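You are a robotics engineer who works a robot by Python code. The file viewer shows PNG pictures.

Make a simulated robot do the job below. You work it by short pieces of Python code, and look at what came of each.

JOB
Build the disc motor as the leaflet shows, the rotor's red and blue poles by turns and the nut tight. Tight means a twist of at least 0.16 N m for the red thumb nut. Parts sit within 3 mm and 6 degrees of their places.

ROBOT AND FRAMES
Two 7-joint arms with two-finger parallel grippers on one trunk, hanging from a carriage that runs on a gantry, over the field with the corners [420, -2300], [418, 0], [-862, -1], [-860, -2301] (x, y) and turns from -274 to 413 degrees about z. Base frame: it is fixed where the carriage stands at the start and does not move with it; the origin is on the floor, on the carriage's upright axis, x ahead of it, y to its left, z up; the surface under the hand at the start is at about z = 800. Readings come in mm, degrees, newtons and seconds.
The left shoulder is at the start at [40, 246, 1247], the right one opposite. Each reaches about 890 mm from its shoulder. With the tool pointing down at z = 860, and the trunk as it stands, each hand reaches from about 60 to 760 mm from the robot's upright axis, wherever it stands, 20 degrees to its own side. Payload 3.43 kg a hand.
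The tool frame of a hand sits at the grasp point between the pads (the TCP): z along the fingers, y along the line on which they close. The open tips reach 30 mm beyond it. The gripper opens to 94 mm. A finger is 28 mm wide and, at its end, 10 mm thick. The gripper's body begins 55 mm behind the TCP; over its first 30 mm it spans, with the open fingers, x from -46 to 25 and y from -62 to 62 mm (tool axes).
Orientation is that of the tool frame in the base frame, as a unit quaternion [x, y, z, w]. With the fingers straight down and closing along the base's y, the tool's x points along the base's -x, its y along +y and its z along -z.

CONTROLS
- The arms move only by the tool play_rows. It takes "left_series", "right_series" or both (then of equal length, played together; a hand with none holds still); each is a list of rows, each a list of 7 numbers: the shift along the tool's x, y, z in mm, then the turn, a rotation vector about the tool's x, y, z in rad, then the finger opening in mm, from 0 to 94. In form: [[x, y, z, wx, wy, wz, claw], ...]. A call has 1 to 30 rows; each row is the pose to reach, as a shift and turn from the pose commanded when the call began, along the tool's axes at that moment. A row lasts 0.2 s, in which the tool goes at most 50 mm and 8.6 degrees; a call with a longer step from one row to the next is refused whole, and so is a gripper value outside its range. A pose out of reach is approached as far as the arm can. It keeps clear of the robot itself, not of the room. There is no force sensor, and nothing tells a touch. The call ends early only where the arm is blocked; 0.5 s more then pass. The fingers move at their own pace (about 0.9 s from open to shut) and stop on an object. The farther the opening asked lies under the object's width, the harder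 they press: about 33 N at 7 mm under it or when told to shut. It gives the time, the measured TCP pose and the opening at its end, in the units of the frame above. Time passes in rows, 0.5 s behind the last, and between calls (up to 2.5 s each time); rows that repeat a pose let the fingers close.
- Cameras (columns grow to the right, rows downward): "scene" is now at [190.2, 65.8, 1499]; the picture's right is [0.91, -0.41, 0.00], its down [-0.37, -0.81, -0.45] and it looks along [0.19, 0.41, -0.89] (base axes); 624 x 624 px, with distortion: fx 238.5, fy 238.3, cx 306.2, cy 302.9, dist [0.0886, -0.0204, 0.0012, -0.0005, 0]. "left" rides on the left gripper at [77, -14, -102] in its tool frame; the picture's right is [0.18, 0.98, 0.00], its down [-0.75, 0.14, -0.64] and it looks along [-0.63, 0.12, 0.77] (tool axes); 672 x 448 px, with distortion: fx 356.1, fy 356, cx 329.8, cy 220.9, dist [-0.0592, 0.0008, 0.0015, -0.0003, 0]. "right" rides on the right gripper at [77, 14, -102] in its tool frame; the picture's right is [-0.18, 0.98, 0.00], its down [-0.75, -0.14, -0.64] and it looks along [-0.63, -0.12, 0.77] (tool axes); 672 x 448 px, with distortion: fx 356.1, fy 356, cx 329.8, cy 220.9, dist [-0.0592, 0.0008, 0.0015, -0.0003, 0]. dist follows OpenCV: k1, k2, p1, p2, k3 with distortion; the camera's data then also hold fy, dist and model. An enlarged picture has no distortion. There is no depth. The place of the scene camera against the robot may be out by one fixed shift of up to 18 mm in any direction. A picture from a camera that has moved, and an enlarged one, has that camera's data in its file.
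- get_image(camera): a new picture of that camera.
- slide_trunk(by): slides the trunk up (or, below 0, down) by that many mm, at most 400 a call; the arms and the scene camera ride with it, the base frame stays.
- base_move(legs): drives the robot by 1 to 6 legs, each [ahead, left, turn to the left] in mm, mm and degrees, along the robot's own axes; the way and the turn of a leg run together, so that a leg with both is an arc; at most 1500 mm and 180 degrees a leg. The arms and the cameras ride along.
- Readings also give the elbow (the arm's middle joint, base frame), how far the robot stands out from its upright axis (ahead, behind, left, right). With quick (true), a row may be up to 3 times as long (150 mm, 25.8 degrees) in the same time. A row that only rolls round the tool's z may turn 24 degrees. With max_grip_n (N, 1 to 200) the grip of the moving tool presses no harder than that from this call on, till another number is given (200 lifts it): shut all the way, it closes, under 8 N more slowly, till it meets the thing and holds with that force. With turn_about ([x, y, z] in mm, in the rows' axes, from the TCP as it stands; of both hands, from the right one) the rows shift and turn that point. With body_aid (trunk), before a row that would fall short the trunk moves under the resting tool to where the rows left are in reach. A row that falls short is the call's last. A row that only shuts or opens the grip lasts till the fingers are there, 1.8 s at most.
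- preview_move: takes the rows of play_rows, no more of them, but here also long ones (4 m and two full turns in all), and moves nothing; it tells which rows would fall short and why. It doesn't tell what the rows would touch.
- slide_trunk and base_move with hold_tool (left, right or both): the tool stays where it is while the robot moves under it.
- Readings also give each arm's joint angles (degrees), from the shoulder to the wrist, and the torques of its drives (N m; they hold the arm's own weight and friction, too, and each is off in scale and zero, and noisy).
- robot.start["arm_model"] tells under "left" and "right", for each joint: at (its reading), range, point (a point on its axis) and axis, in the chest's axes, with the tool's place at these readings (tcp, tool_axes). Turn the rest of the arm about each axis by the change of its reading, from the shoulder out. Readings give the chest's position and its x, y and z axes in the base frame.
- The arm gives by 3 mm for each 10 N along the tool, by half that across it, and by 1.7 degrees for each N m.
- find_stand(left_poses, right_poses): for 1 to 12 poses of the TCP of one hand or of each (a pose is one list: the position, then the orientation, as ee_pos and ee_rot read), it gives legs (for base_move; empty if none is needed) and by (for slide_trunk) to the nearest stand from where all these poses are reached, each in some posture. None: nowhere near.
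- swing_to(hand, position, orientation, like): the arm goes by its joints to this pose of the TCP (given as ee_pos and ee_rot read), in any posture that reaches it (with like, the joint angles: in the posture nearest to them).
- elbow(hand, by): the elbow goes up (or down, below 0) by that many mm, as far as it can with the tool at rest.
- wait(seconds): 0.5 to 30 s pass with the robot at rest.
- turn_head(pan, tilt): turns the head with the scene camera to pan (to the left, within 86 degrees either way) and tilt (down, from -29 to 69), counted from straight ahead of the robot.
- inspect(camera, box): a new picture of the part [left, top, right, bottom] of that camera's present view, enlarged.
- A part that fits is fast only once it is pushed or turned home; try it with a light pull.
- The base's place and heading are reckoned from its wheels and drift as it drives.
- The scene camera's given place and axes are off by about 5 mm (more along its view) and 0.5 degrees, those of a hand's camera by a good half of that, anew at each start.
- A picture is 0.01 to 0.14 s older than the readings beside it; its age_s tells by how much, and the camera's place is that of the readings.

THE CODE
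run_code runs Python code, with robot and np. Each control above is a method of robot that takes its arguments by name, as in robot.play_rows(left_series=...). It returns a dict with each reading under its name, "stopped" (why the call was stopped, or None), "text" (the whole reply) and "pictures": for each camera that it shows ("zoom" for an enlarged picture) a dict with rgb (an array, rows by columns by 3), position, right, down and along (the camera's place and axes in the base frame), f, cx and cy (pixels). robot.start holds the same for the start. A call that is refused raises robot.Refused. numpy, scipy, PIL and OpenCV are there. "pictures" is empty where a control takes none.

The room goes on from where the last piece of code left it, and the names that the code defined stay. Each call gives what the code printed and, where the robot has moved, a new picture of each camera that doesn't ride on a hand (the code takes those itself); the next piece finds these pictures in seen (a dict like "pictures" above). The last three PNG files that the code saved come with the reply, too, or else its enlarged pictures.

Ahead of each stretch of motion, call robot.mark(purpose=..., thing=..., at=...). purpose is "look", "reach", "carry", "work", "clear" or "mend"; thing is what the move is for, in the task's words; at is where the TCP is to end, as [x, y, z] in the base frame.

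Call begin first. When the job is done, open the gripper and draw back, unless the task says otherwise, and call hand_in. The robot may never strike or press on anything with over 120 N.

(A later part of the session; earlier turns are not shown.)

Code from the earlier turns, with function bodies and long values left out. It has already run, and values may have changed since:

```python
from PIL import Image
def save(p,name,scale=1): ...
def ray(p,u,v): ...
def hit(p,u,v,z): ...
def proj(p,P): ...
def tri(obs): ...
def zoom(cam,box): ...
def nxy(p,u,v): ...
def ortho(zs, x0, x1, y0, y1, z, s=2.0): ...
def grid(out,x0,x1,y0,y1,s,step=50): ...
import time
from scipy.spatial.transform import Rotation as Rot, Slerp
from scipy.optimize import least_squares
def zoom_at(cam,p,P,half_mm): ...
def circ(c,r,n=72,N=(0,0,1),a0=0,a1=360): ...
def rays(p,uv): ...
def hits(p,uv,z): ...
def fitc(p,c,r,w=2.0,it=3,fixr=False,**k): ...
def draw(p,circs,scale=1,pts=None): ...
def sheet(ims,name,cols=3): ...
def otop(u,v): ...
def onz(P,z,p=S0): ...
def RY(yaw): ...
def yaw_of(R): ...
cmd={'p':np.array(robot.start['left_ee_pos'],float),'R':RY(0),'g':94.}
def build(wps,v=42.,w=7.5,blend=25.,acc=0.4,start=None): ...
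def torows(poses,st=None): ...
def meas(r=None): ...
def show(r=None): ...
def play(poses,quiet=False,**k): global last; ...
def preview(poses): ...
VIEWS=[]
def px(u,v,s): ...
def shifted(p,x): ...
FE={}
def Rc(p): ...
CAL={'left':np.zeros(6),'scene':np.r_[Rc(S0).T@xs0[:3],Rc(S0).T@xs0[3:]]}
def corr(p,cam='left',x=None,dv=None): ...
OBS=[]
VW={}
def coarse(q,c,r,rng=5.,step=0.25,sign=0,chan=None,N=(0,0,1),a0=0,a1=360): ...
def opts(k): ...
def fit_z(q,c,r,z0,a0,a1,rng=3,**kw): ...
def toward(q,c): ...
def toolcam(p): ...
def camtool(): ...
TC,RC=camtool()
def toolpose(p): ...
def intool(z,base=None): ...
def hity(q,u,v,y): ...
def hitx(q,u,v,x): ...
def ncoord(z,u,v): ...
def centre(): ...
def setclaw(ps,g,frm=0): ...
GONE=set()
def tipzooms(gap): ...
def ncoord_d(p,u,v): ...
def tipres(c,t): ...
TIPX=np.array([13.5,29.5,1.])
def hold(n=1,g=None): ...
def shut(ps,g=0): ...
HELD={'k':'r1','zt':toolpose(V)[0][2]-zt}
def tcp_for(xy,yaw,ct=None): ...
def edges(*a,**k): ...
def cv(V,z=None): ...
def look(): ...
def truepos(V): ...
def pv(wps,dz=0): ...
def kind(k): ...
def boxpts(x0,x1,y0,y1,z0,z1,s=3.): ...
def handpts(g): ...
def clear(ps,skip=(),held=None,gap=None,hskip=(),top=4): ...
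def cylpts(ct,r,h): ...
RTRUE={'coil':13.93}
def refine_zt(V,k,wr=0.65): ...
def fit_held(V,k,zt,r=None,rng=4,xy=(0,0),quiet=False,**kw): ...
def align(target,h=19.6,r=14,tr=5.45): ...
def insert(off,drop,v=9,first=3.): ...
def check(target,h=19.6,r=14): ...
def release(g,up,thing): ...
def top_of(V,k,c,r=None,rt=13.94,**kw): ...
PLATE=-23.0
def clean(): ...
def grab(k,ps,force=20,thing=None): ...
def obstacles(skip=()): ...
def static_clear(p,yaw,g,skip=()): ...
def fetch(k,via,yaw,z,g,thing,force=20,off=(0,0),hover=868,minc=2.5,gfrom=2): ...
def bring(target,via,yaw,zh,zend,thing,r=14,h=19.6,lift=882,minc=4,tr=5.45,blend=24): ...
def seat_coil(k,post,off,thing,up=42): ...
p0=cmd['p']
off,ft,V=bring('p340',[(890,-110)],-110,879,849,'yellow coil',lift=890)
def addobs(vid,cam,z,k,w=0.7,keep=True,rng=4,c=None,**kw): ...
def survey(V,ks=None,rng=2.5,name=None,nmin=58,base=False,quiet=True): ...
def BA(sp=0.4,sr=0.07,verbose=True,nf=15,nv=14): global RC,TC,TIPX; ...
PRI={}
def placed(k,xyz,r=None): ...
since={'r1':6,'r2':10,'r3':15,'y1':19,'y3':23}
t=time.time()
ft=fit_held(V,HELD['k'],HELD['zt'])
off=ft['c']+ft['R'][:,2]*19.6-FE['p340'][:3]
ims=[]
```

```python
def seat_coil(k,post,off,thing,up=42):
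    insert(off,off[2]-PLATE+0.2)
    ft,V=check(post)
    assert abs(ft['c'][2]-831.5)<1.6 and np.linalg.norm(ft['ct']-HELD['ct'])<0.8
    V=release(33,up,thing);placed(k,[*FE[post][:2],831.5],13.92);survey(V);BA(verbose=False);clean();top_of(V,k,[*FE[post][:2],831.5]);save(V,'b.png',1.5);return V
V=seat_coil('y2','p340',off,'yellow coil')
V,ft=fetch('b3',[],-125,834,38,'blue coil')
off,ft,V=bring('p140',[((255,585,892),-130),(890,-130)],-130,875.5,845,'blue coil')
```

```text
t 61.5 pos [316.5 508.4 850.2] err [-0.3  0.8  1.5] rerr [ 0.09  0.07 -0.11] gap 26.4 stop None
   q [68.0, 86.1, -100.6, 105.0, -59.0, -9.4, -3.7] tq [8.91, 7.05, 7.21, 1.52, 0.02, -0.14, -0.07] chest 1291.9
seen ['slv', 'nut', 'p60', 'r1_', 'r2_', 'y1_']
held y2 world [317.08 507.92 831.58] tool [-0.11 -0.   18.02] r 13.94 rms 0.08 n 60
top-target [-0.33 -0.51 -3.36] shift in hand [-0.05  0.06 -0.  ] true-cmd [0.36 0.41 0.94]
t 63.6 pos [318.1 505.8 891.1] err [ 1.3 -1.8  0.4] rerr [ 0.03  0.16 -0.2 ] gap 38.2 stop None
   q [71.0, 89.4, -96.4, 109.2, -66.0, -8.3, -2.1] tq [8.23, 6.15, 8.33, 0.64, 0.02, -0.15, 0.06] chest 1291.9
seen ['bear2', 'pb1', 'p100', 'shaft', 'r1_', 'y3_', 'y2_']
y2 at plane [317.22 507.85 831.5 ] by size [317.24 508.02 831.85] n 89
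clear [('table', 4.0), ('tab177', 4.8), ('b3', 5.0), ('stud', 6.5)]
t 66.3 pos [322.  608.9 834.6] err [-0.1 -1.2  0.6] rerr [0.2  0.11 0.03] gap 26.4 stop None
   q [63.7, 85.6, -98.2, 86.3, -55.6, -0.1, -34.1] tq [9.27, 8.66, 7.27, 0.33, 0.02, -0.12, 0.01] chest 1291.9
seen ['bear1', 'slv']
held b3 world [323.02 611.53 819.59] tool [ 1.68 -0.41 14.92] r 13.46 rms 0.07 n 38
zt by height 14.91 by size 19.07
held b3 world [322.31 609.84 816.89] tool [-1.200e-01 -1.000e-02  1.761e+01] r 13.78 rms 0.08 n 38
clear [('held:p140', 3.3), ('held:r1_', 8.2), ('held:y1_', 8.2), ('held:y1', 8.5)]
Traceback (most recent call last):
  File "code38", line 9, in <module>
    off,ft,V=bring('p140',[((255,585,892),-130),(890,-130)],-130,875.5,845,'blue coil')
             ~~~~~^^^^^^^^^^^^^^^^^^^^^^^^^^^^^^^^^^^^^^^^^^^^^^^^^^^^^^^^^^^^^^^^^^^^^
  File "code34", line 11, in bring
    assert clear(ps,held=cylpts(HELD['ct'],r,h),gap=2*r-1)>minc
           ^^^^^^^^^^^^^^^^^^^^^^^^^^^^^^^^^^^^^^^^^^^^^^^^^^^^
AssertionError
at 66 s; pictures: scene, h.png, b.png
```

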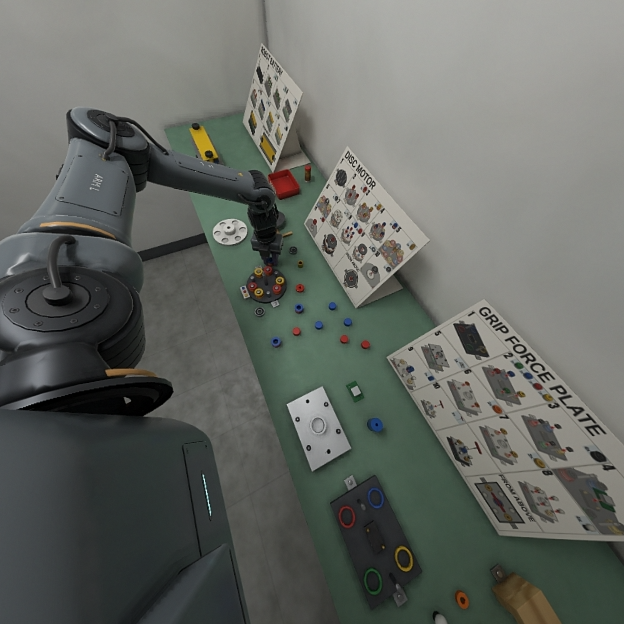

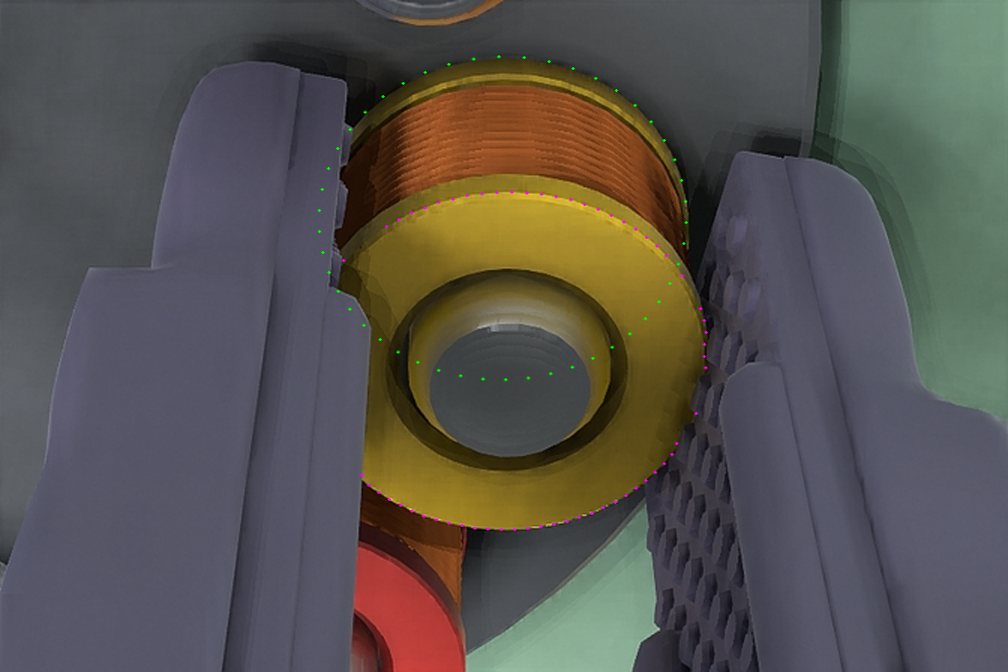

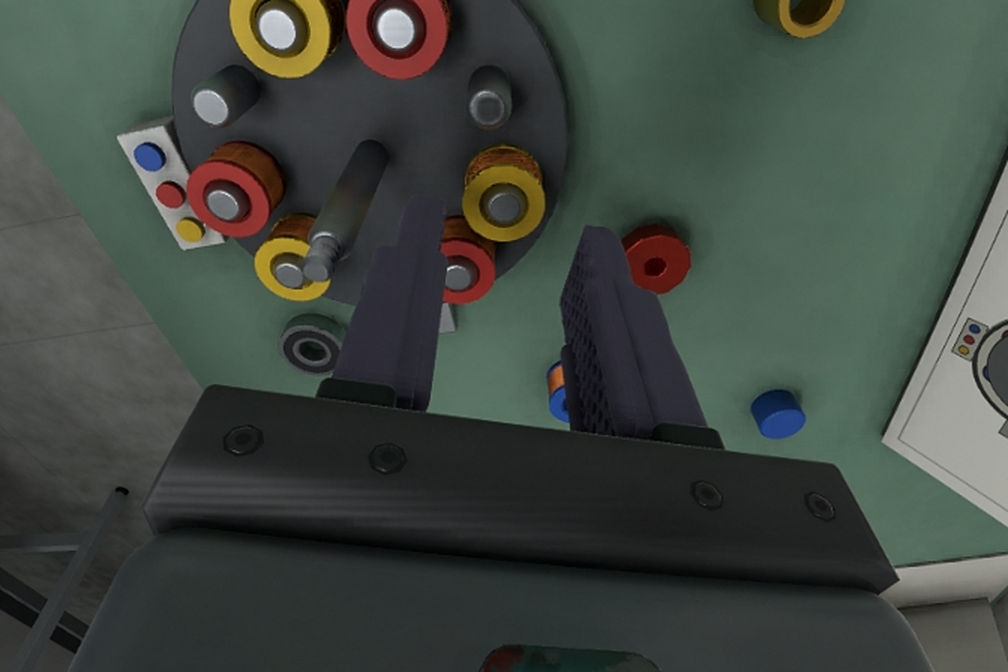

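```python
V=HELD['V'];HELD['zt']=14.9
ims=[]
for ch in ([-.5,-.2,1],[-1,0,1],None):
    ft=fit_held(V,'b3',HELD['zt'],chan=ch,sign=-1 if ch else 0)
    ims.append(draw(ft['q'],[(ft['c']-[0,0,19.6],14)],1,ft['uv']))
sheet(ims,'a.png',3)
```

```text
held b3 world [323.03 611.54 819.6 ] tool [ 1.69 -0.41 14.91] r 13.45 rms 0.07 n 38
held b3 world [322.83 611.27 819.6 ] tool [ 1.35 -0.43 14.91] r 13.73 rms 0.07 n 37
held b3 world [322.69 611.08 819.6 ] tool [ 1.12 -0.43 14.91] r 13.94 rms 0.08 n 44
at 66 s; pictures: none, as the robot has not moved
```

View /workdir/runs/start0/a.png

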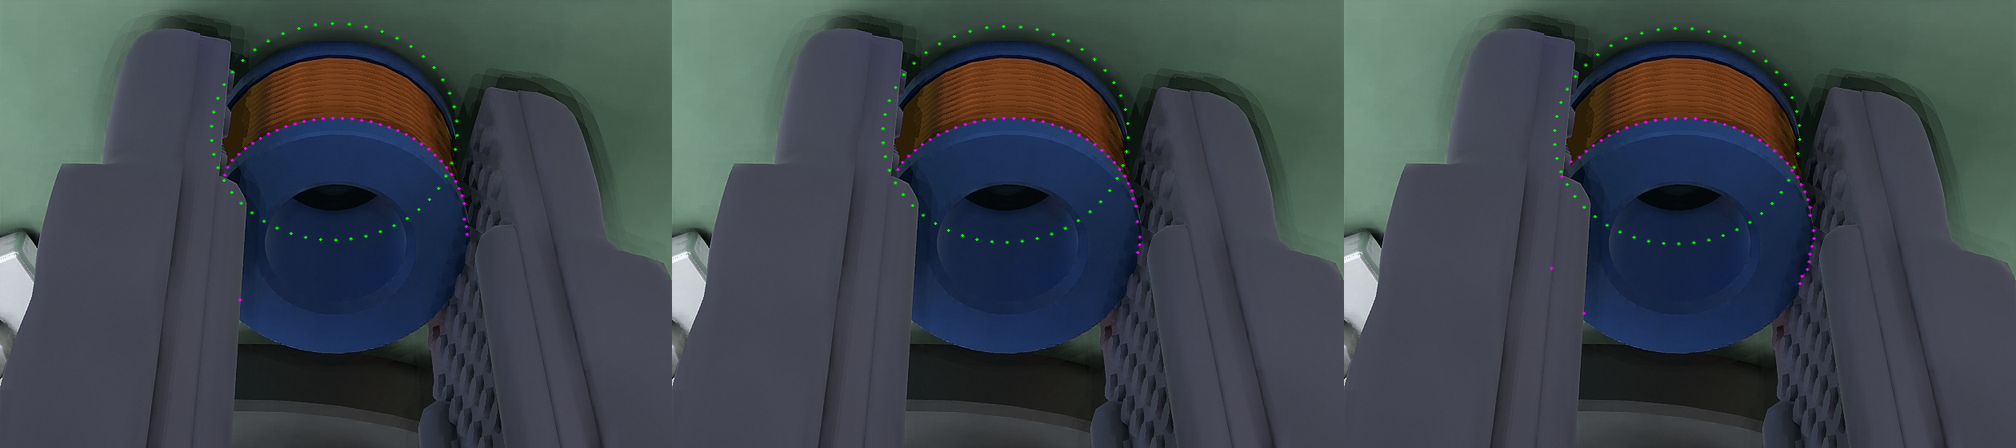

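```python
def arcfit(q,c0,arcs,N=(0,0,1),w0=1.2,zsig=0.6,it=3,n=50):
    """arcs: (radius, depth below the top, 'near'/'far'/'all', half angle, edge options). Solves the top centre."""
    c=np.array(c0,float);a=toward(q,c);N=np.array(N,float)
    for i in range(it):
        data=[]
        for r,dz,side,ha,o in arcs:
            am=a+(180 if side=='far' else 0)
            uv,st=edges(q,c-N*dz,r,w=max(w0/2**i,0.45),n=n,N=N,a0=am-ha,a1=am+ha,**o)
            if len(uv): data.append((r,dz,rays(q,uv),uv))
        def f(x):
            e=[]
            for r,dz,d,_ in data:
                cc=x-N*dz;Q=q['position']+d*(((cc-q['position'])@N)/(d@N))[:,None];e.append((np.linalg.norm(Q-cc,axis=1)-r)/np.sqrt(n/8))
            return np.r_[np.concatenate(e),(x[2]-c0[2])/zsig*0.08]
        s=least_squares(f,c,loss='cauchy',f_scale=0.06);c=s.x
    e=f(c)[:-1]*np.sqrt(n/8);g=abs(e)<0.25
    return dict(c=c,rms=float(np.sqrt(np.mean(e[g]**2))),n=int(g.sum()),N=len(e),uv=np.vstack([d[3] for d in data])[g],r=arcs[0][0])
ARCS={'b':[(13.95,0,'far',50,dict(sign=-1,chan=[-.5,-.5,1])),(13.95,2.4,'near',55,dict(sign=-1,chan=[-1,0,1]))]}
_fit_held=fit_held
def fit_held(V,k,zt,r=None,rng=4,xy=None,quiet=False,zsig=0.6,**kw):
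    key='b' if kind(k)=='coil' and k[0]=='b' else kind(k)
    if key not in ARCS: return _fit_held(V,k,zt,r=r,rng=rng,quiet=quiet,**kw)
    dv=VW[V['vid']]['dv'];R=Rot.from_rotvec(dv[3:]).as_matrix()@toolpose(V)[1];P=V['position']+dv[:3]-R@TC
    if xy is None: xy=HELD['ct'][:2] if 'ct' in HELD else (R.T@(FE[k][:3]-P))[:2]*[1,0]
    c=P+R@np.array([xy[0],xy[1],zt]);r=ARCS[key][0][0]
    qz=cv(V,zoom_at('left',cv(V),c-[0,0,4],max(r*1.7,22)))
    ft=arcfit(qz,c,ARCS[key],N=-R[:,2],zsig=zsig);ct=R.T@(ft['c']-P)
    if not quiet: print('held',k,'world',ft['c'].round(2),'tool',ct.round(2),'rms %.2f n %d/%d'%(ft['rms'],ft['n'],ft['N']))
    ft.update(ct=ct,q=qz,P=P,R=R);return ft
def refine_zt(V,k,wr=0.65):
    ft=fit_held(V,k,HELD['zt']);HELD['zt']=ft['ct'][2];HELD['ct']=ft['ct'].copy();return ft
del HELD['ct'];HELD['zt']=14.9
ft=refine_zt(V,'b3');print(FE['b3'])
assert ft['n']>70
off,ft,V=bring('p140',[((255,585,892),-130),(890,-130)],-130,876.5,845,'blue coil')
```

```text
held b3 world [322.28 609.89 819.68] tool [-0.09 -0.09 14.82] rms 0.03 n 99/99
[322.09277504 610.06579444 819.62045861  13.93986302]
clear [('held:p140', 7.1), ('tab177', 11.1), ('table', 11.2), ('held:r1_', 11.5)]
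t 68.1 pos [236.7 555.6 876.4] err [ 1.  -0.  -0.1] rerr [-0.05  0.1   0.05] gap 26.4 stop None
   q [62.4, 101.7, -97.3, 111.6, -55.9, -6.8, -32.6] tq [5.14, 9.33, 7.28, 1.31, -0.07, -0.09, 0.04] chest 1291.9
seen ['b2', 'nut', 'pb3', 'p300', 'p340', 'p20', 'p60', 'r2_', 'r3_', 'y1_', 'y2_']
cam in tool [  80.58  -18.61 -105.31] [ 0.14  0.02 -0.31] centre [272.33 524.83 835.  ] shaft [272.39 524.85 886.96   2.96] view [ 0.58  0.04 -0.27] [-0.01  0.02  0.11]
held b3 world [236.67 556.07 862.53] tool [-0.07 -0.1  14.75] rms 0.04 n 98/98
offset bottom-target [1.04 0.44 7.9 ]  true-cmd [1.08 0.44 0.77]
at 68 s; pictures: scene, h.png, a.png
```

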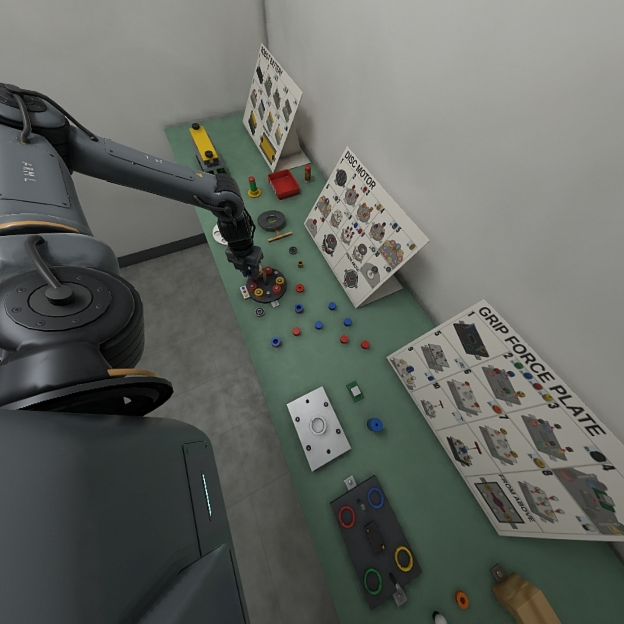

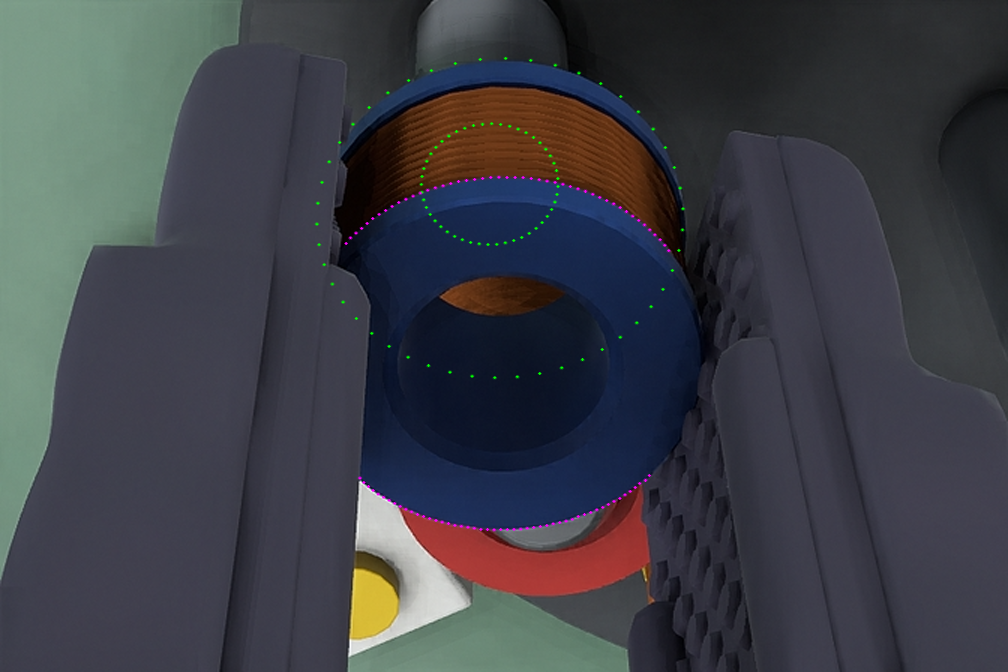

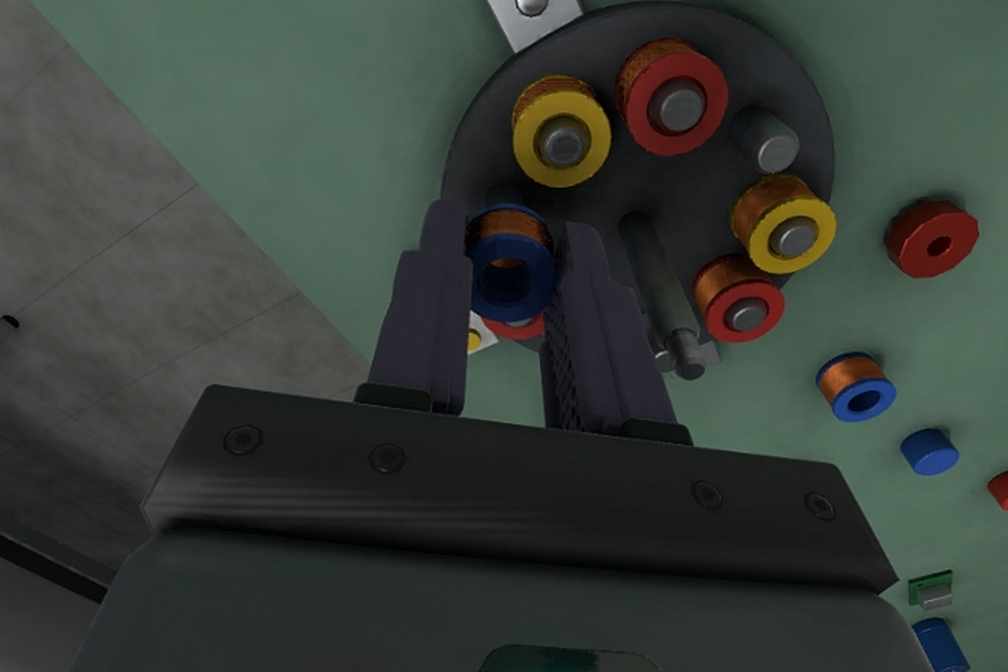

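```python
V=seat_coil('b3','p140',off,'blue coil')
V,ft=fetch('b1',[((205,525,900),-120)],-65,833,42,'blue coil',gfrom=5)
off,ft,V=bring('p260',[((260,460,892),-10),(890,-10)],-10,875.5,845,'blue coil')
```

```text
t 69.3 pos [234.7 554.8 846.2] err [ 0.  -0.4  0.8] rerr [-0.05  0.1   0.05] gap 26.4 stop None
   q [59.8, 98.6, -100.3, 108.6, -50.4, -7.6, -33.2] tq [5.04, 9.74, 7.34, 1.28, -0.02, -0.15, 0.1] chest 1291.9
seen ['b2', 'p20', 'p60', 'p100', 'p140', 'r2_', 'r3_', 'y1_', 'y2_']
held b3 world [235.28 555.73 831.58] tool [-0.12 -0.08 14.78] rms 0.03 n 99/99
top-target [-0.32  0.1  -3.46] shift in hand [-0.05  0.02  0.04] true-cmd [0.76 0.58 0.96]
t 70.8 pos [234.8 556.8 888.2] err [0.1 1.6 0.8] rerr [0.   0.   0.05] gap 33.3 stop None
   q [66.1, 103.0, -98.7, 112.7, -58.2, -6.9, -32.6] tq [4.3, 7.02, 6.69, 0.37, -0.08, 0.01, 0.03] chest 1292.6
seen ['b2', 'nut', 'pb3', 'p300', 'p340', 'p20', 'p60', 'p140', 'r1_', 'r2_', 'r3_', 'y1_', 'y2_']
b3 at plane [235.62 556.19 831.5 ] by size [236.51 557.94 835.37] n 77
clear [('table', 3.0), ('b1', 7.0), ('stud', 13.0), ('shaft', 16.4)]
t 74.9 pos [225.8 316.1 832.9] err [ 1.1  0.4 -0.1] rerr [0.   0.   0.16] gap 26.7 stop None
   q [61.0, 74.6, -105.8, 132.1, -59.4, -33.8, 74.3] tq [8.67, 6.18, 4.68, 4.36, -0.05, -0.12, 0.0] chest 1290.7
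seen ['b2']
held b1 world [225.93 316.01 819.44] tool [-0.81 -0.04 13.48] rms 0.02 n 99/99
clear [('held:p260', 7.4), ('table', 11.1), ('held:r3_', 11.8), ('held:y3_', 11.9)]
t 77.8 pos [263.7 478.6 874.8] err [ 0.5  0.7 -0.7] rerr [-0.11  0.01  0.02] gap 26.6 stop None
   q [64.6, 94.6, -97.0, 119.6, -60.2, -13.5, 101.2] tq [6.72, 7.76, 7.16, 2.14, 0.0, -0.17, -0.02] chest 1290.7
seen ['b2', 'bear2', 'pr3', 'p180', 'p60', 'p100', 'p140', 'shaft', 'r1_', 'r2_', 'y1_', 'y3_', 'b3_']
cam in tool [  80.59  -18.58 -105.27] [ 0.14  0.02 -0.31] centre [272.32 524.83 834.96] shaft [272.39 524.85 886.91   2.96] view [ 0.32 -0.81  0.26] [-0.09 -0.06  0.  ]
held b1 world [265.14 477.68 862.12] tool [-0.81 -0.04 13.5 ] rms 0.03 n 99/99
offset bottom-target [ 1.15 -0.02  7.58]  true-cmd [1.11 0.03 0.12]
at 78 s; pictures: scene, b.png, h.png, a.png
```

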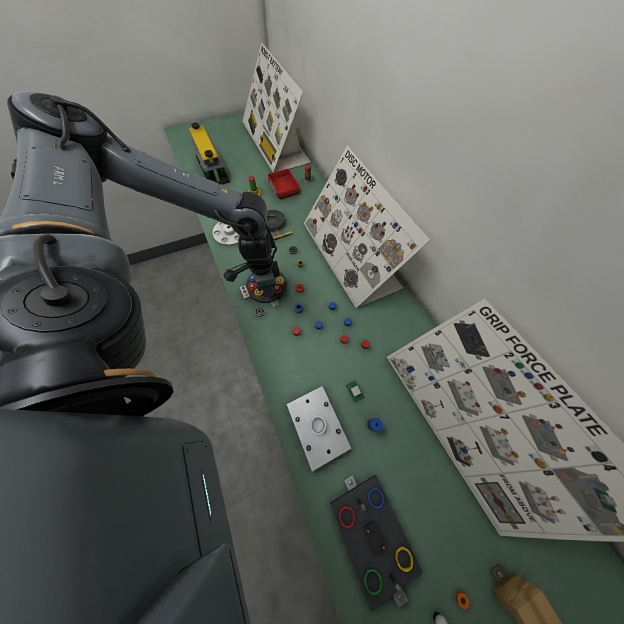

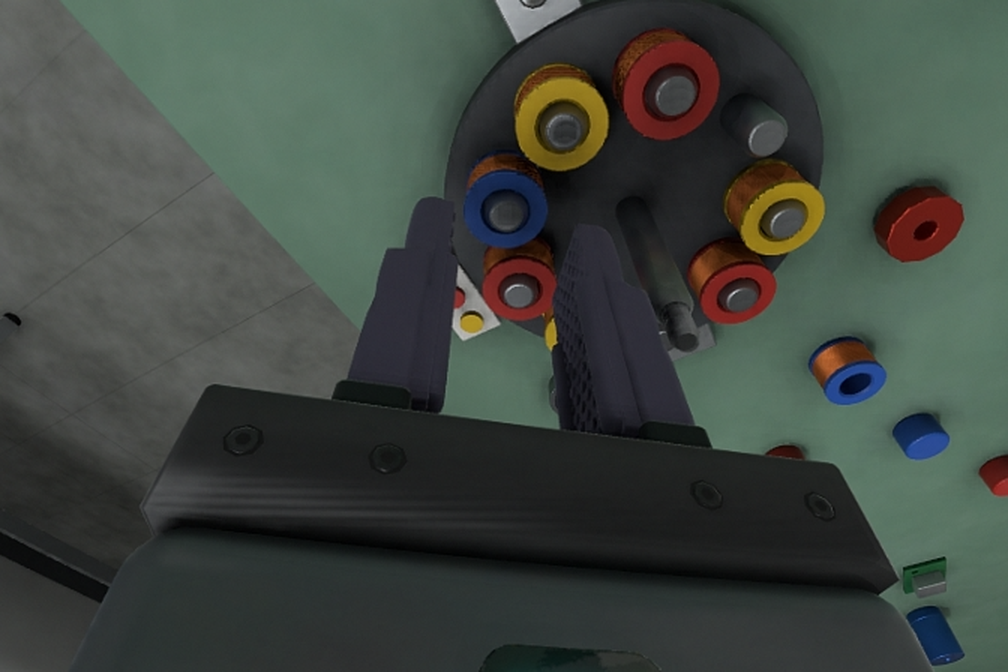

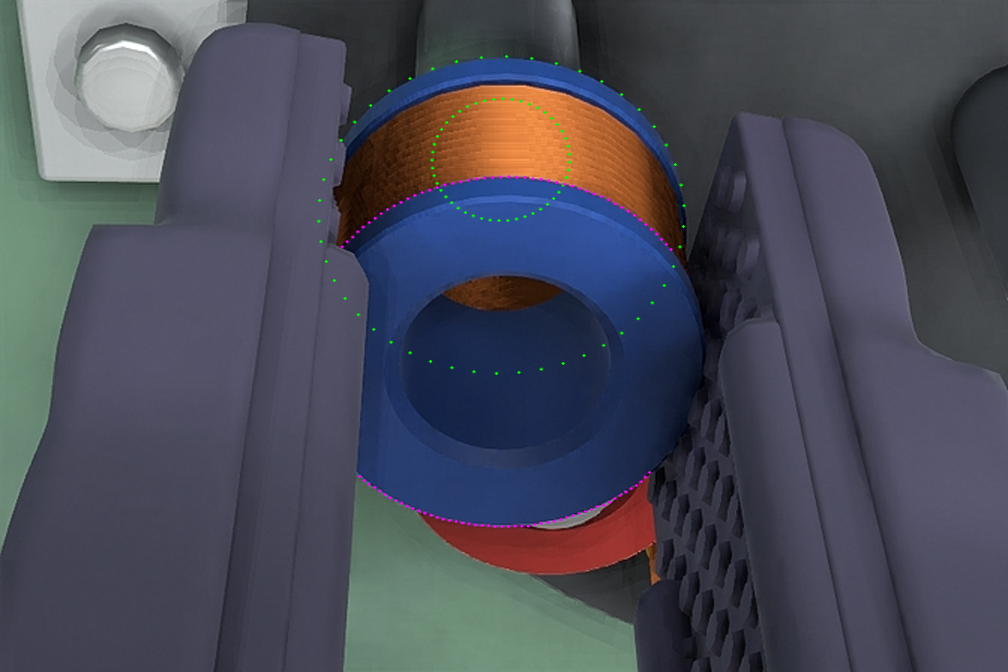

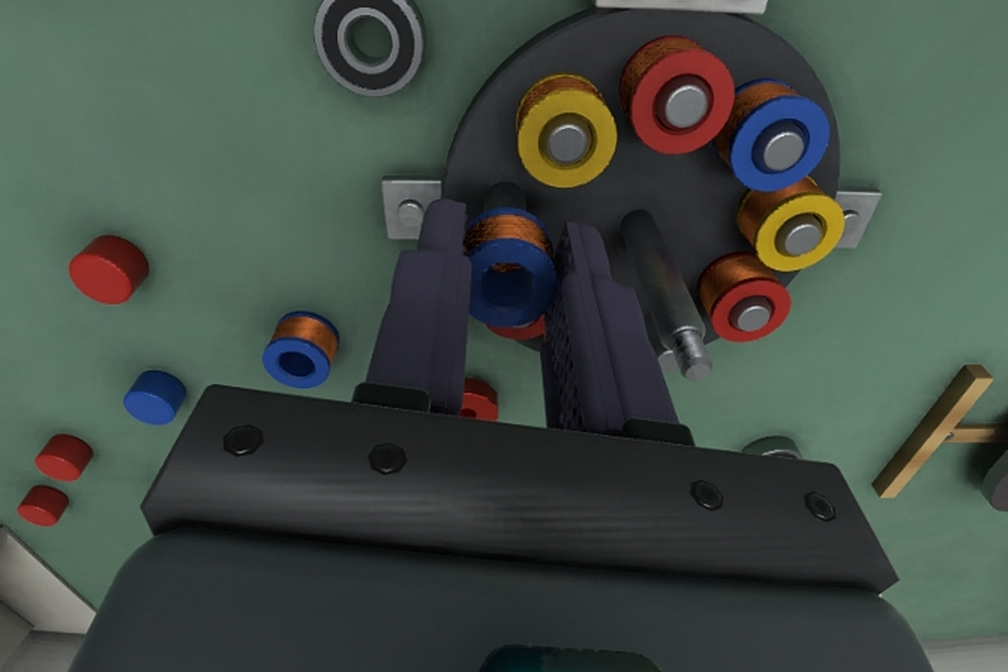

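```python
print(FE['b3_'])
V=seat_coil('b1','p260',off,'blue coil')
V,ft=fetch('b2',[],-40,833,42,'blue coil',gfrom=2)
off,ft,V=bring('p20',[((335,515,892),-65),(890,-70)],-70,875.5,845,'blue coil')
```

```text
[235.45939134 555.88975261 831.5392985   13.92758186]
t 79.3 pos [261.7 477.6 845.4] err [-0.4 -0.3  0.7] rerr [-0.12 -0.1  -0.1 ] gap 26.6 stop None
   q [61.6, 92.0, -99.4, 116.3, -54.5, -14.9, 99.3] tq [5.63, 8.55, 5.6, 1.01, -0.39, -0.2, 0.05] chest 1290.7
seen ['bear2', 'pr3', 'p180', 'p220', 'p260', 'p300', 'p60', 'p140', 'r1_', 'r2_', 'y1_', 'y3_', 'b3_']
held b1 world [263.8  477.94 831.68] tool [-0.84 -0.02 13.55] rms 0.02 n 99/99
top-target [-0.21  0.27 -3.22] shift in hand [-0.03  0.03  0.05] true-cmd [0.86 0.24 0.51]
t 81.1 pos [262.3 477.8 887.2] err [ 0.2 -0.1  0.5] rerr [-0.12 -0.1   0.02] gap 32.9 stop None
   q [64.1, 96.0, -94.7, 120.9, -61.8, -12.8, 101.5] tq [6.51, 7.96, 7.69, 2.1, -0.12, 0.04, -0.03] chest 1290.7
seen ['b2', 'bear2', 'pr3', 'p180', 'p260', 'p300', 'p60', 'p100', 'p140', 'shaft', 'r1_', 'r2_', 'r3_', 'y1_', 'y3_', 'b3_', 'b1_']
b1 at plane [263.73 477.86 831.5 ] by size [263.65 477.86 831.66] n 75
clear [('table', 3.0), ('b2', 7.0), ('stud', 15.5), ('shaft', 16.5)]
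t 84.2 pos [338.  391.7 834.3] err [ 1.6 -0.1  1.3] rerr [0.08 0.22 0.01] gap 26.2 stop None
   q [65.5, 73.4, -98.7, 111.7, -62.0, -17.8, 84.5] tq [11.85, 5.21, 6.63, 2.26, -0.02, -0.01, 0.03] chest 1293.2
seen ['pr3']
held b2 world [337.01 392.76 819.71] tool [ 1.35 -0.   14.29] rms 0.03 n 98/98
clear [('held:p20', 6.7), ('table', 9.7), ('held:r2_', 11.3), ('held:y2_', 11.4)]
t 86.5 pos [317.8 539.6 876.5] err [ 0.  -0.3  1. ] rerr [-0.09  0.07  0.11] gap 26.2 stop None
   q [66.6, 89.5, -94.4, 103.1, -62.8, -6.2, 32.2] tq [8.03, 7.98, 8.17, 0.43, 0.03, -0.09, -0.06] chest 1293.2
seen ['bear2', 'bear1', 'slv', 'nut', 'p100', 'p140', 'r1_', 'r2_', 'y3_', 'b1_']
cam in tool [  80.58  -18.53 -105.19] [ 0.14  0.02 -0.31] centre [272.32 524.82 834.89] shaft [272.4  524.85 886.82   2.96] view [ 1.07  0.07 -1.5 ] [-0.06  0.08  0.01]
held b2 world [317.79 541.02 861.96] tool [ 1.32  0.   14.32] rms 0.03 n 98/98
offset bottom-target [ 0.43 -0.22  7.46]  true-cmd [ 0.46 -0.14  0.79]
at 86 s; pictures: scene, b.png, h.png, a.png
```

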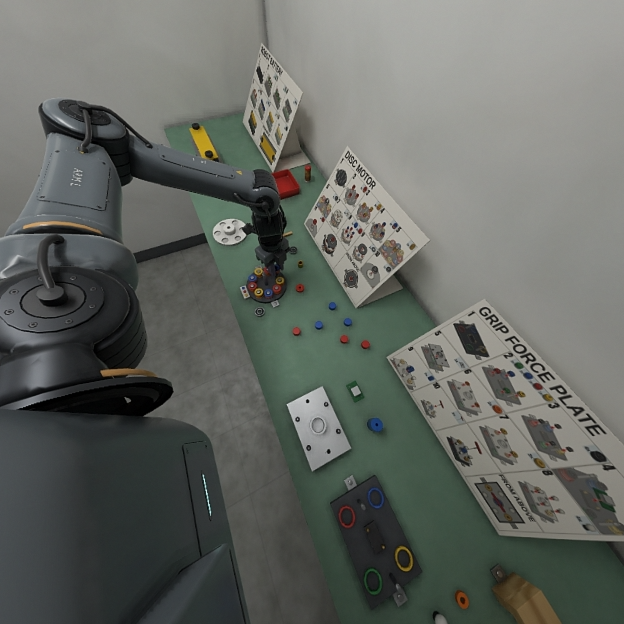

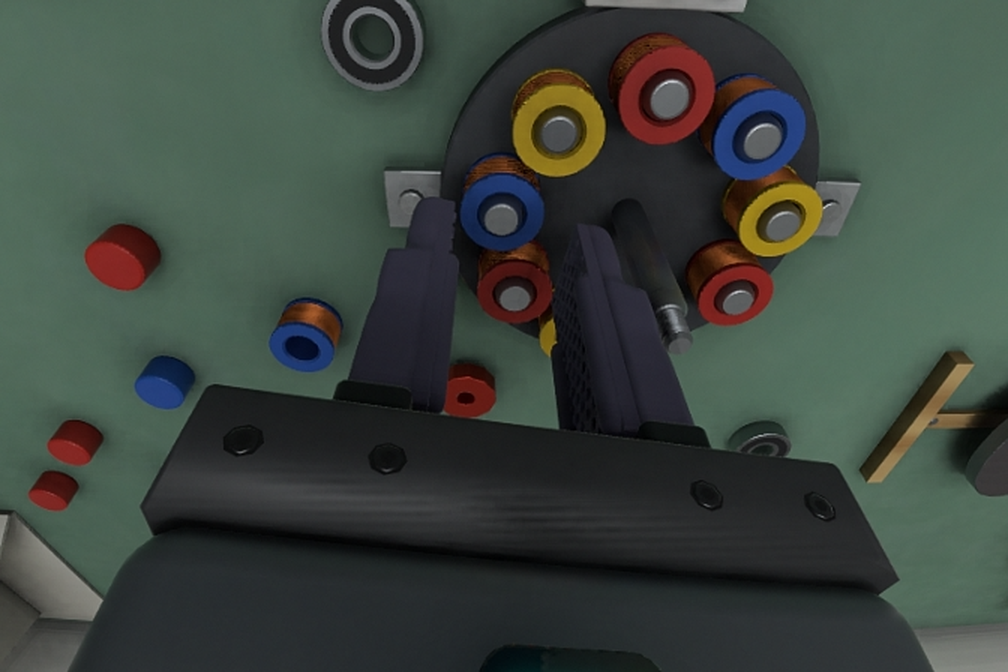

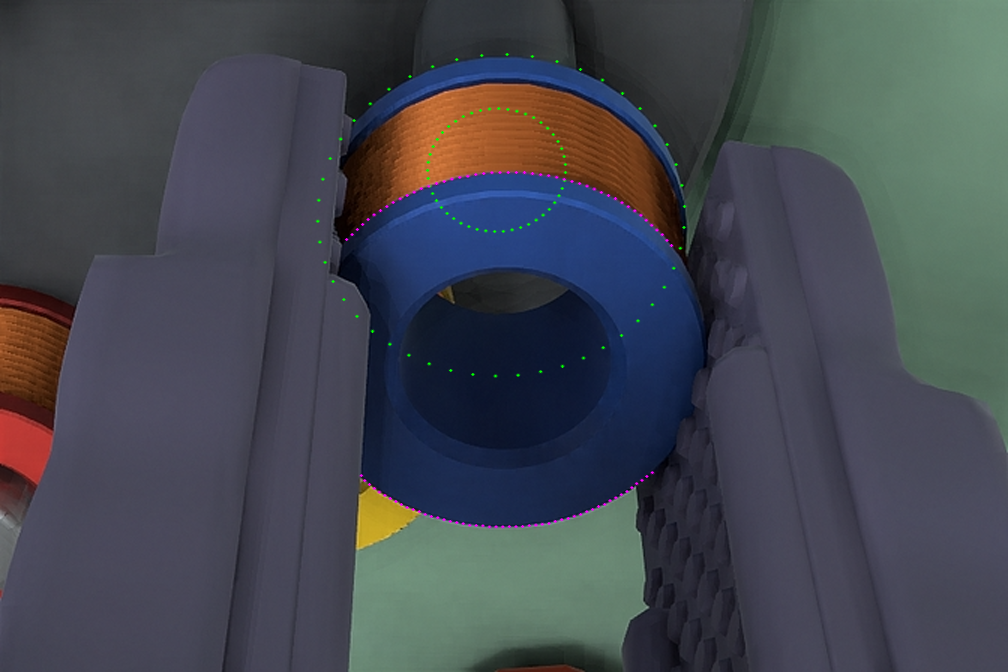

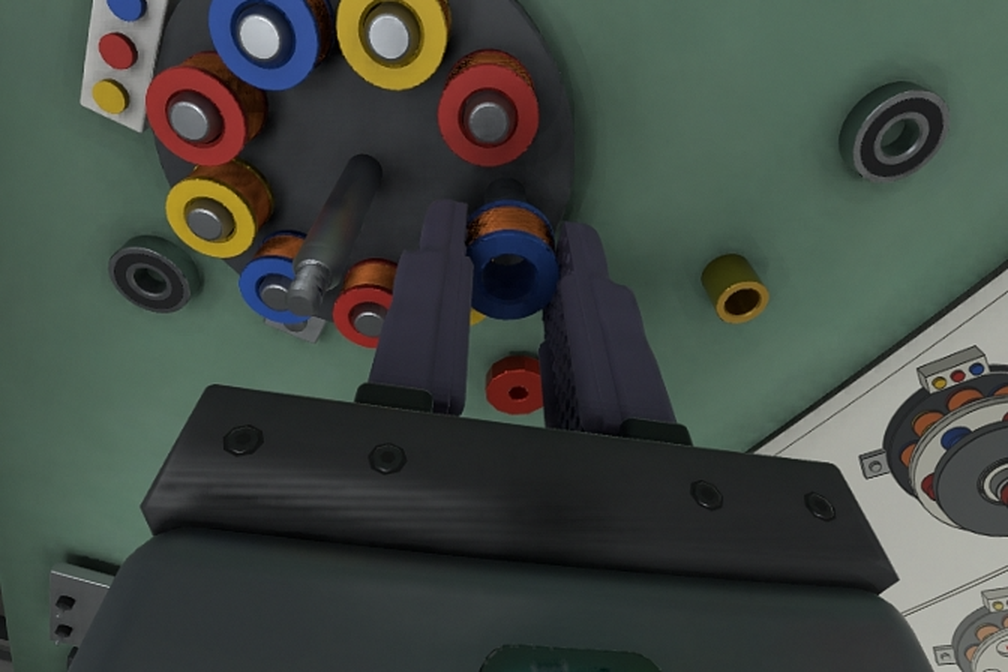

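```python
V=seat_coil('b2','p20',off,'blue coil')
print('slv',FE['slv'],'bear1',FE['bear1'],'bear2',FE['bear2'],'nut',FE['nut'])
S=FE['shaft'][:3]
z=zoom_at('left',cv(V),S-[0,0,12],22);q=cv(V,z)
im1=draw(q,[(S,2.96),(S-[0,0,1.5],4),(S-[0,0,14],5),(S-[0,0,16],6),(S-[0,0,30],6)],1.3)
z=zoom_at('left',cv(V),FE['slv'][:3]-[0,0,8],20);q=cv(V,z)
im2=draw(q,[(FE['slv'][:3],9.8),(FE['slv'][:3],7.2),(FE['slv'][:3]-[0,0,19.6],10)],1.3)
z=zoom_at('left',cv(V),FE['bear1'][:3]-[0,0,4],22);q=cv(V,z)
im3=draw(q,[(FE['bear1'][:3],15.8),(FE['bear1'][:3],7),(FE['bear1'][:3]-[0,0,10],16)],1.3)
sheet([im1,im2,im3],'a.png',2)
```

```text
t 88.0 pos [317.2 540.1 845.5] err [-0.2 -0.1  0.7] rerr [-0.16 -0.03  0.2 ] gap 26.2 stop None
   q [63.5, 87.0, -96.3, 100.0, -57.8, -6.7, 31.4] tq [8.28, 8.48, 7.22, 0.9, 0.06, -0.03, -0.04] chest 1293.2
seen ['bear2', 'bear1', 'slv', 'p20', 'p100', 'r1_', 'r2_', 'y1_', 'y3_', 'b3_']
held b2 world [317.68 541.03 831.67] tool [ 1.34 -0.   14.26] rms 0.03 n 98/98
top-target [ 0.33 -0.19 -3.23] shift in hand [ 0.02 -0.   -0.06] true-cmd [ 0.78 -0.37  1.08]
t 89.6 pos [316.9 539.5 888.1] err [-0.5 -0.7  1.3] rerr [-0.16 -0.03  0.2 ] gap 33.0 stop None
   q [66.2, 90.5, -92.3, 104.2, -64.6, -5.9, 32.5] tq [8.22, 7.17, 8.06, 0.85, -0.14, 0.05, -0.03] chest 1293.2
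seen ['bear2', 'bear1', 'slv', 'nut', 'p20', 'p100', 'p140', 'r1_', 'r2_', 'y3_', 'b1_', 'b2_']
b2 at plane [317.7  541.14 831.5 ] by size [317.28 541.77 832.99] n 65
slv [415.73327527 554.17054879 819.46995168   9.90884307] bear1 [418.79253695 627.74682381 809.96038832  13.61014696] bear2 [214.83531542 436.65354456 809.93993566  13.60045914] nut [372.62166859 462.82505321 813.61308874  14.44964743]
at 90 s; pictures: scene, h.png, b.png, a.png
```

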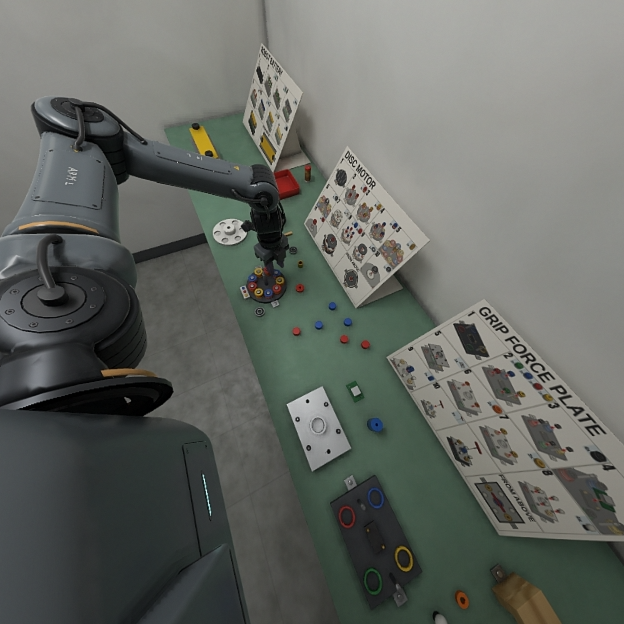

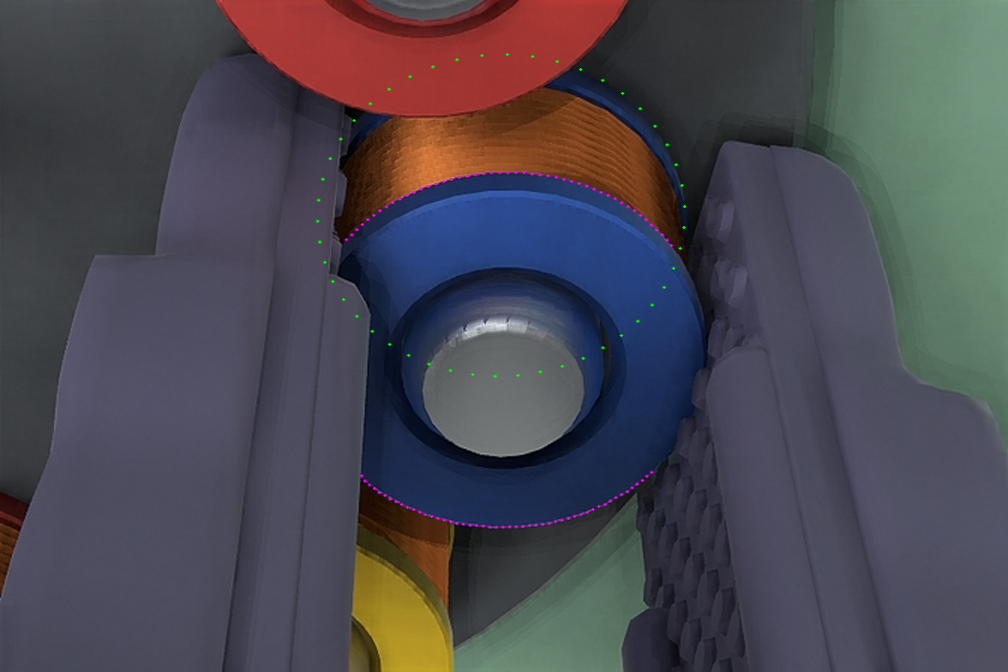

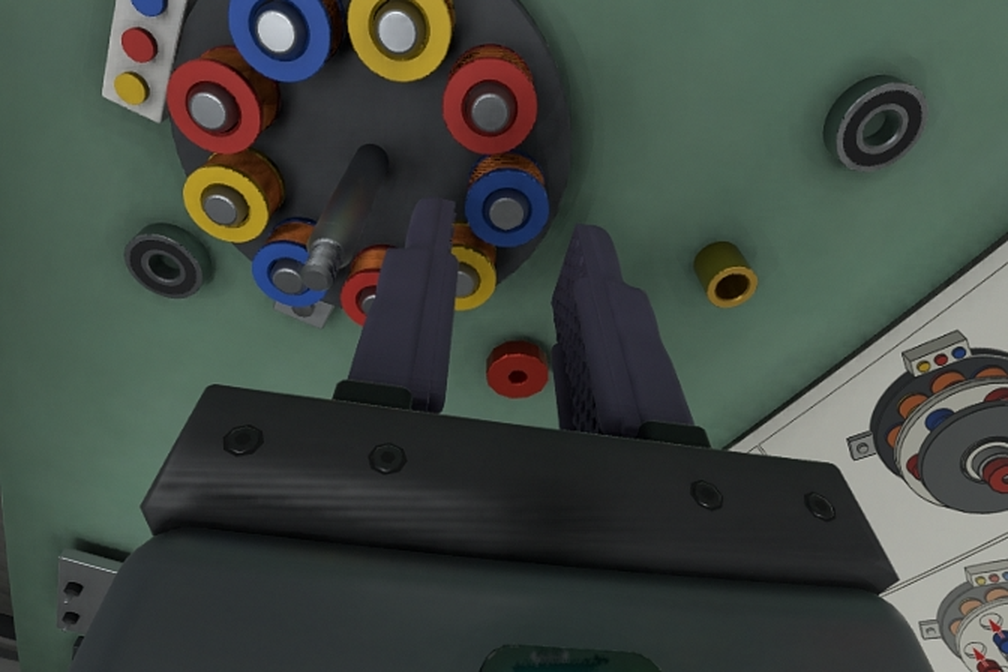

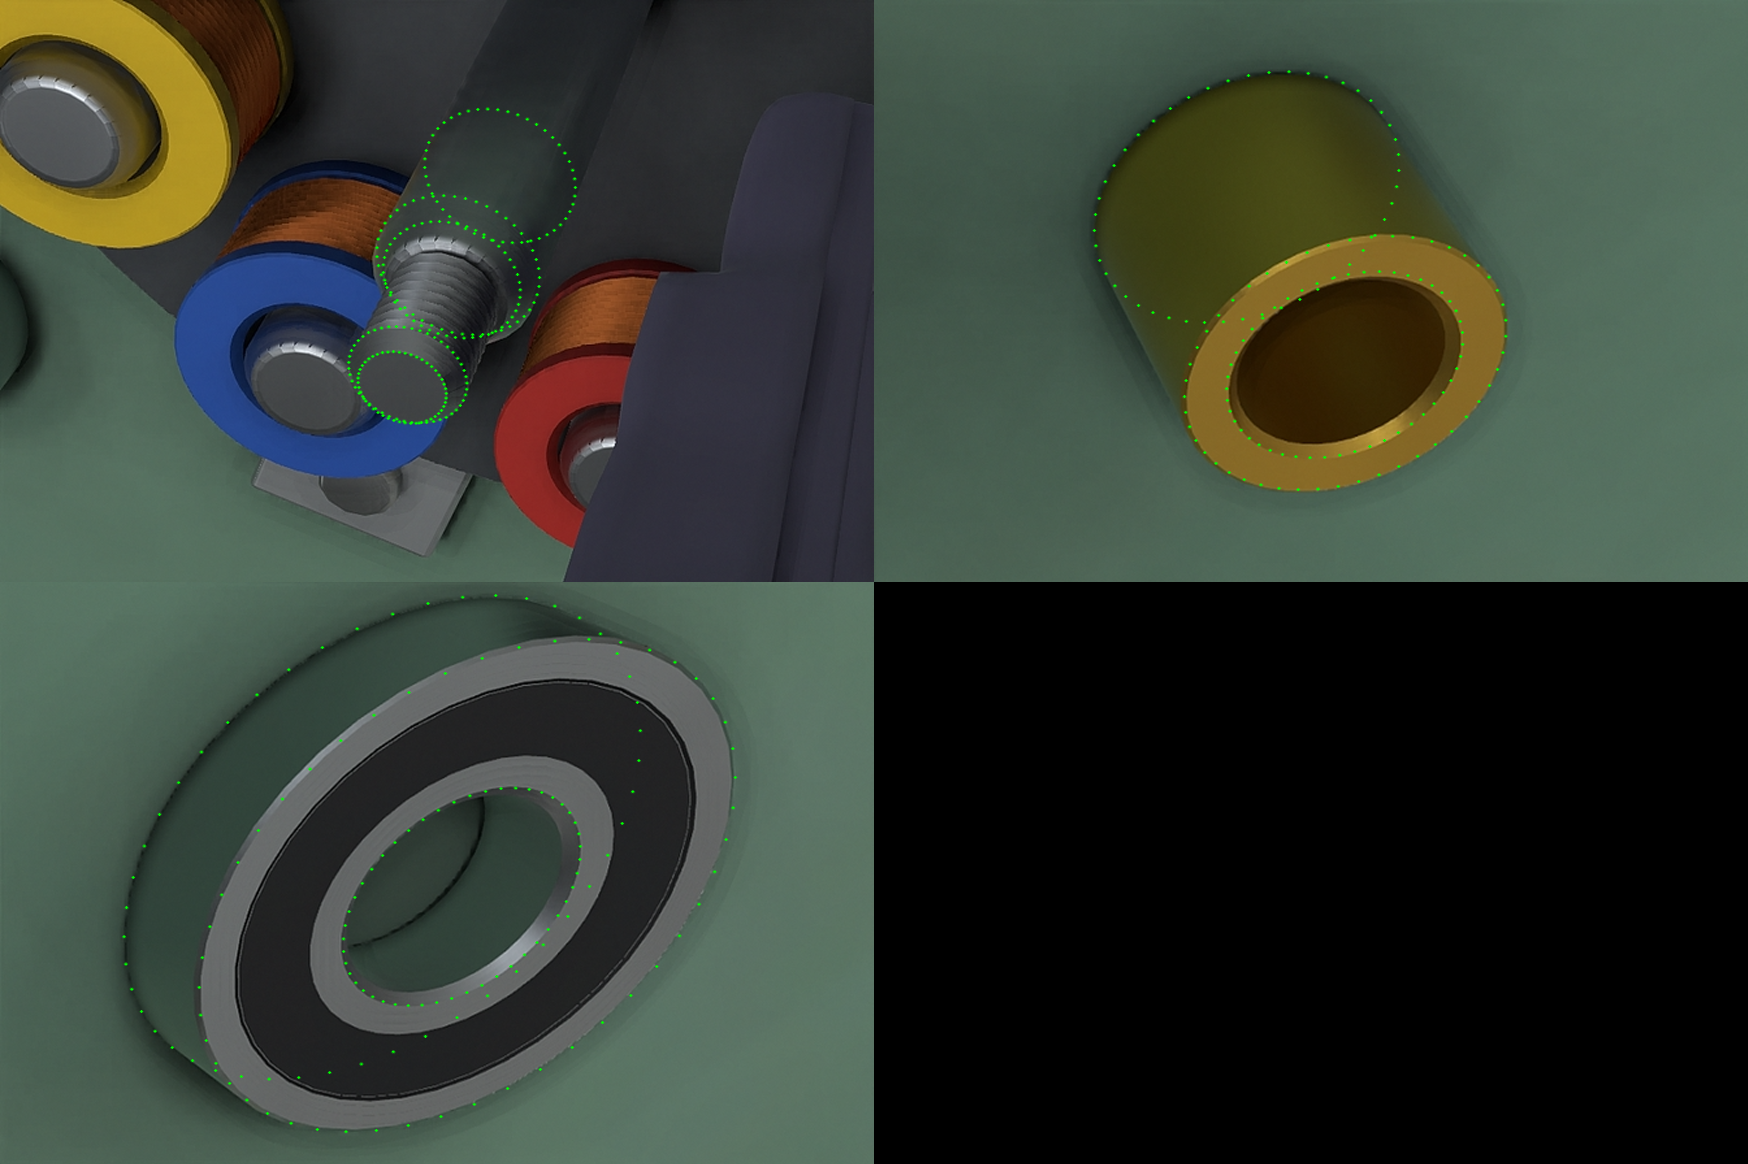

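```python
RTRUE['slv']=9.9
def fit_zt(V,k):
    ft=fit_held(V,k,HELD['zt'])
    if kind(k) in ARCS or (kind(k)=='coil' and k[0]=='b'): HELD['zt']=ft['ct'][2]
    else:
        zr=HELD['zt']+(RTRUE[kind(k)]/ft['r']-1)*(105+HELD['zt']);print('zt by height %.2f by size %.2f'%(HELD['zt'],zr))
        HELD['zt']+=np.clip(0.4*(zr-HELD['zt']),-0.5,0.5);ft=fit_held(V,k,HELD['zt'])
    HELD['ct']=ft['ct'].copy();return ft
refine_zt=fit_zt
V,ft=fetch('slv',[],-60,833,33,'brass sleeve',gfrom=0)
Image.fromarray(draw(ft['q'],[(ft['c']-[0,0,19.6],10)],1.5,ft['uv'])).save('g.png')
assert ft['n']>45
off,ft,V=bring('shaft',[((330,537,940),-60),(940,-60)],-60,927,845,'brass sleeve',r=10,lift=900,tr=2.96)
```

```text
clear [('table', 3.0), ('slv', 6.5), ('stud', 18.5), ('shaft', 19.0)]
t 92.4 pos [417.3 554.  833.4] err [ 1.6 -0.2  0.4] rerr [-0.1   0.06 -0.16] gap 18.7 stop None
   q [66.9, 71.3, -95.4, 77.6, -61.8, -1.3, 36.2] tq [13.47, 6.52, 7.86, -0.16, 0.05, -0.1, -0.09] chest 1293.9
seen ['bear1', 'y2_', 'b2_']
held slv world [416.2  554.5  819.55] tool [ 0.62 -0.03 13.78] r 9.93 rms 0.05 n 58
zt by height 13.78 by size 13.39
held slv world [416.12 554.58 819.7 ] tool [ 0.73 -0.06 13.62] r 9.92 rms 0.06 n 58
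clear [('held:stud', 7.2), ('table', 9.6), ('stud', 11.7), ('held:shaft', 18.8)]
t 94.6 pos [272.6 522.7 927.5] err [-0.2 -1.5  0.5] rerr [-0.1   0.06 -0.16] gap 18.7 stop None
   q [74.0, 99.8, -95.3, 116.5, -69.9, -6.6, 45.2] tq [5.66, 5.64, 8.26, 1.58, -0.03, -0.14, 0.07] chest 1289.2
seen ['bear2', 'bear1', 'p220', 'p260', 'p20', 'p60', 'r1_', 'r2_', 'y1_', 'y3_', 'b2_']
cam in tool [  80.65  -18.57 -105.16] [ 0.14  0.02 -0.31] centre [272.32 524.83 834.91] shaft [272.4  524.84 886.85   2.96] view [1.26 0.73 0.9 ] [-0.   -0.11 -0.08]
held slv world [272.12 524.17 913.45] tool [ 0.77 -0.06 13.62] r 9.90 rms 0.06 n 59
offset bottom-target [-0.3  -0.72  7.  ]  true-cmd [-0.24 -0.68  0.08]
at 95 s; pictures: scene, g.png, h.png, a.png
```

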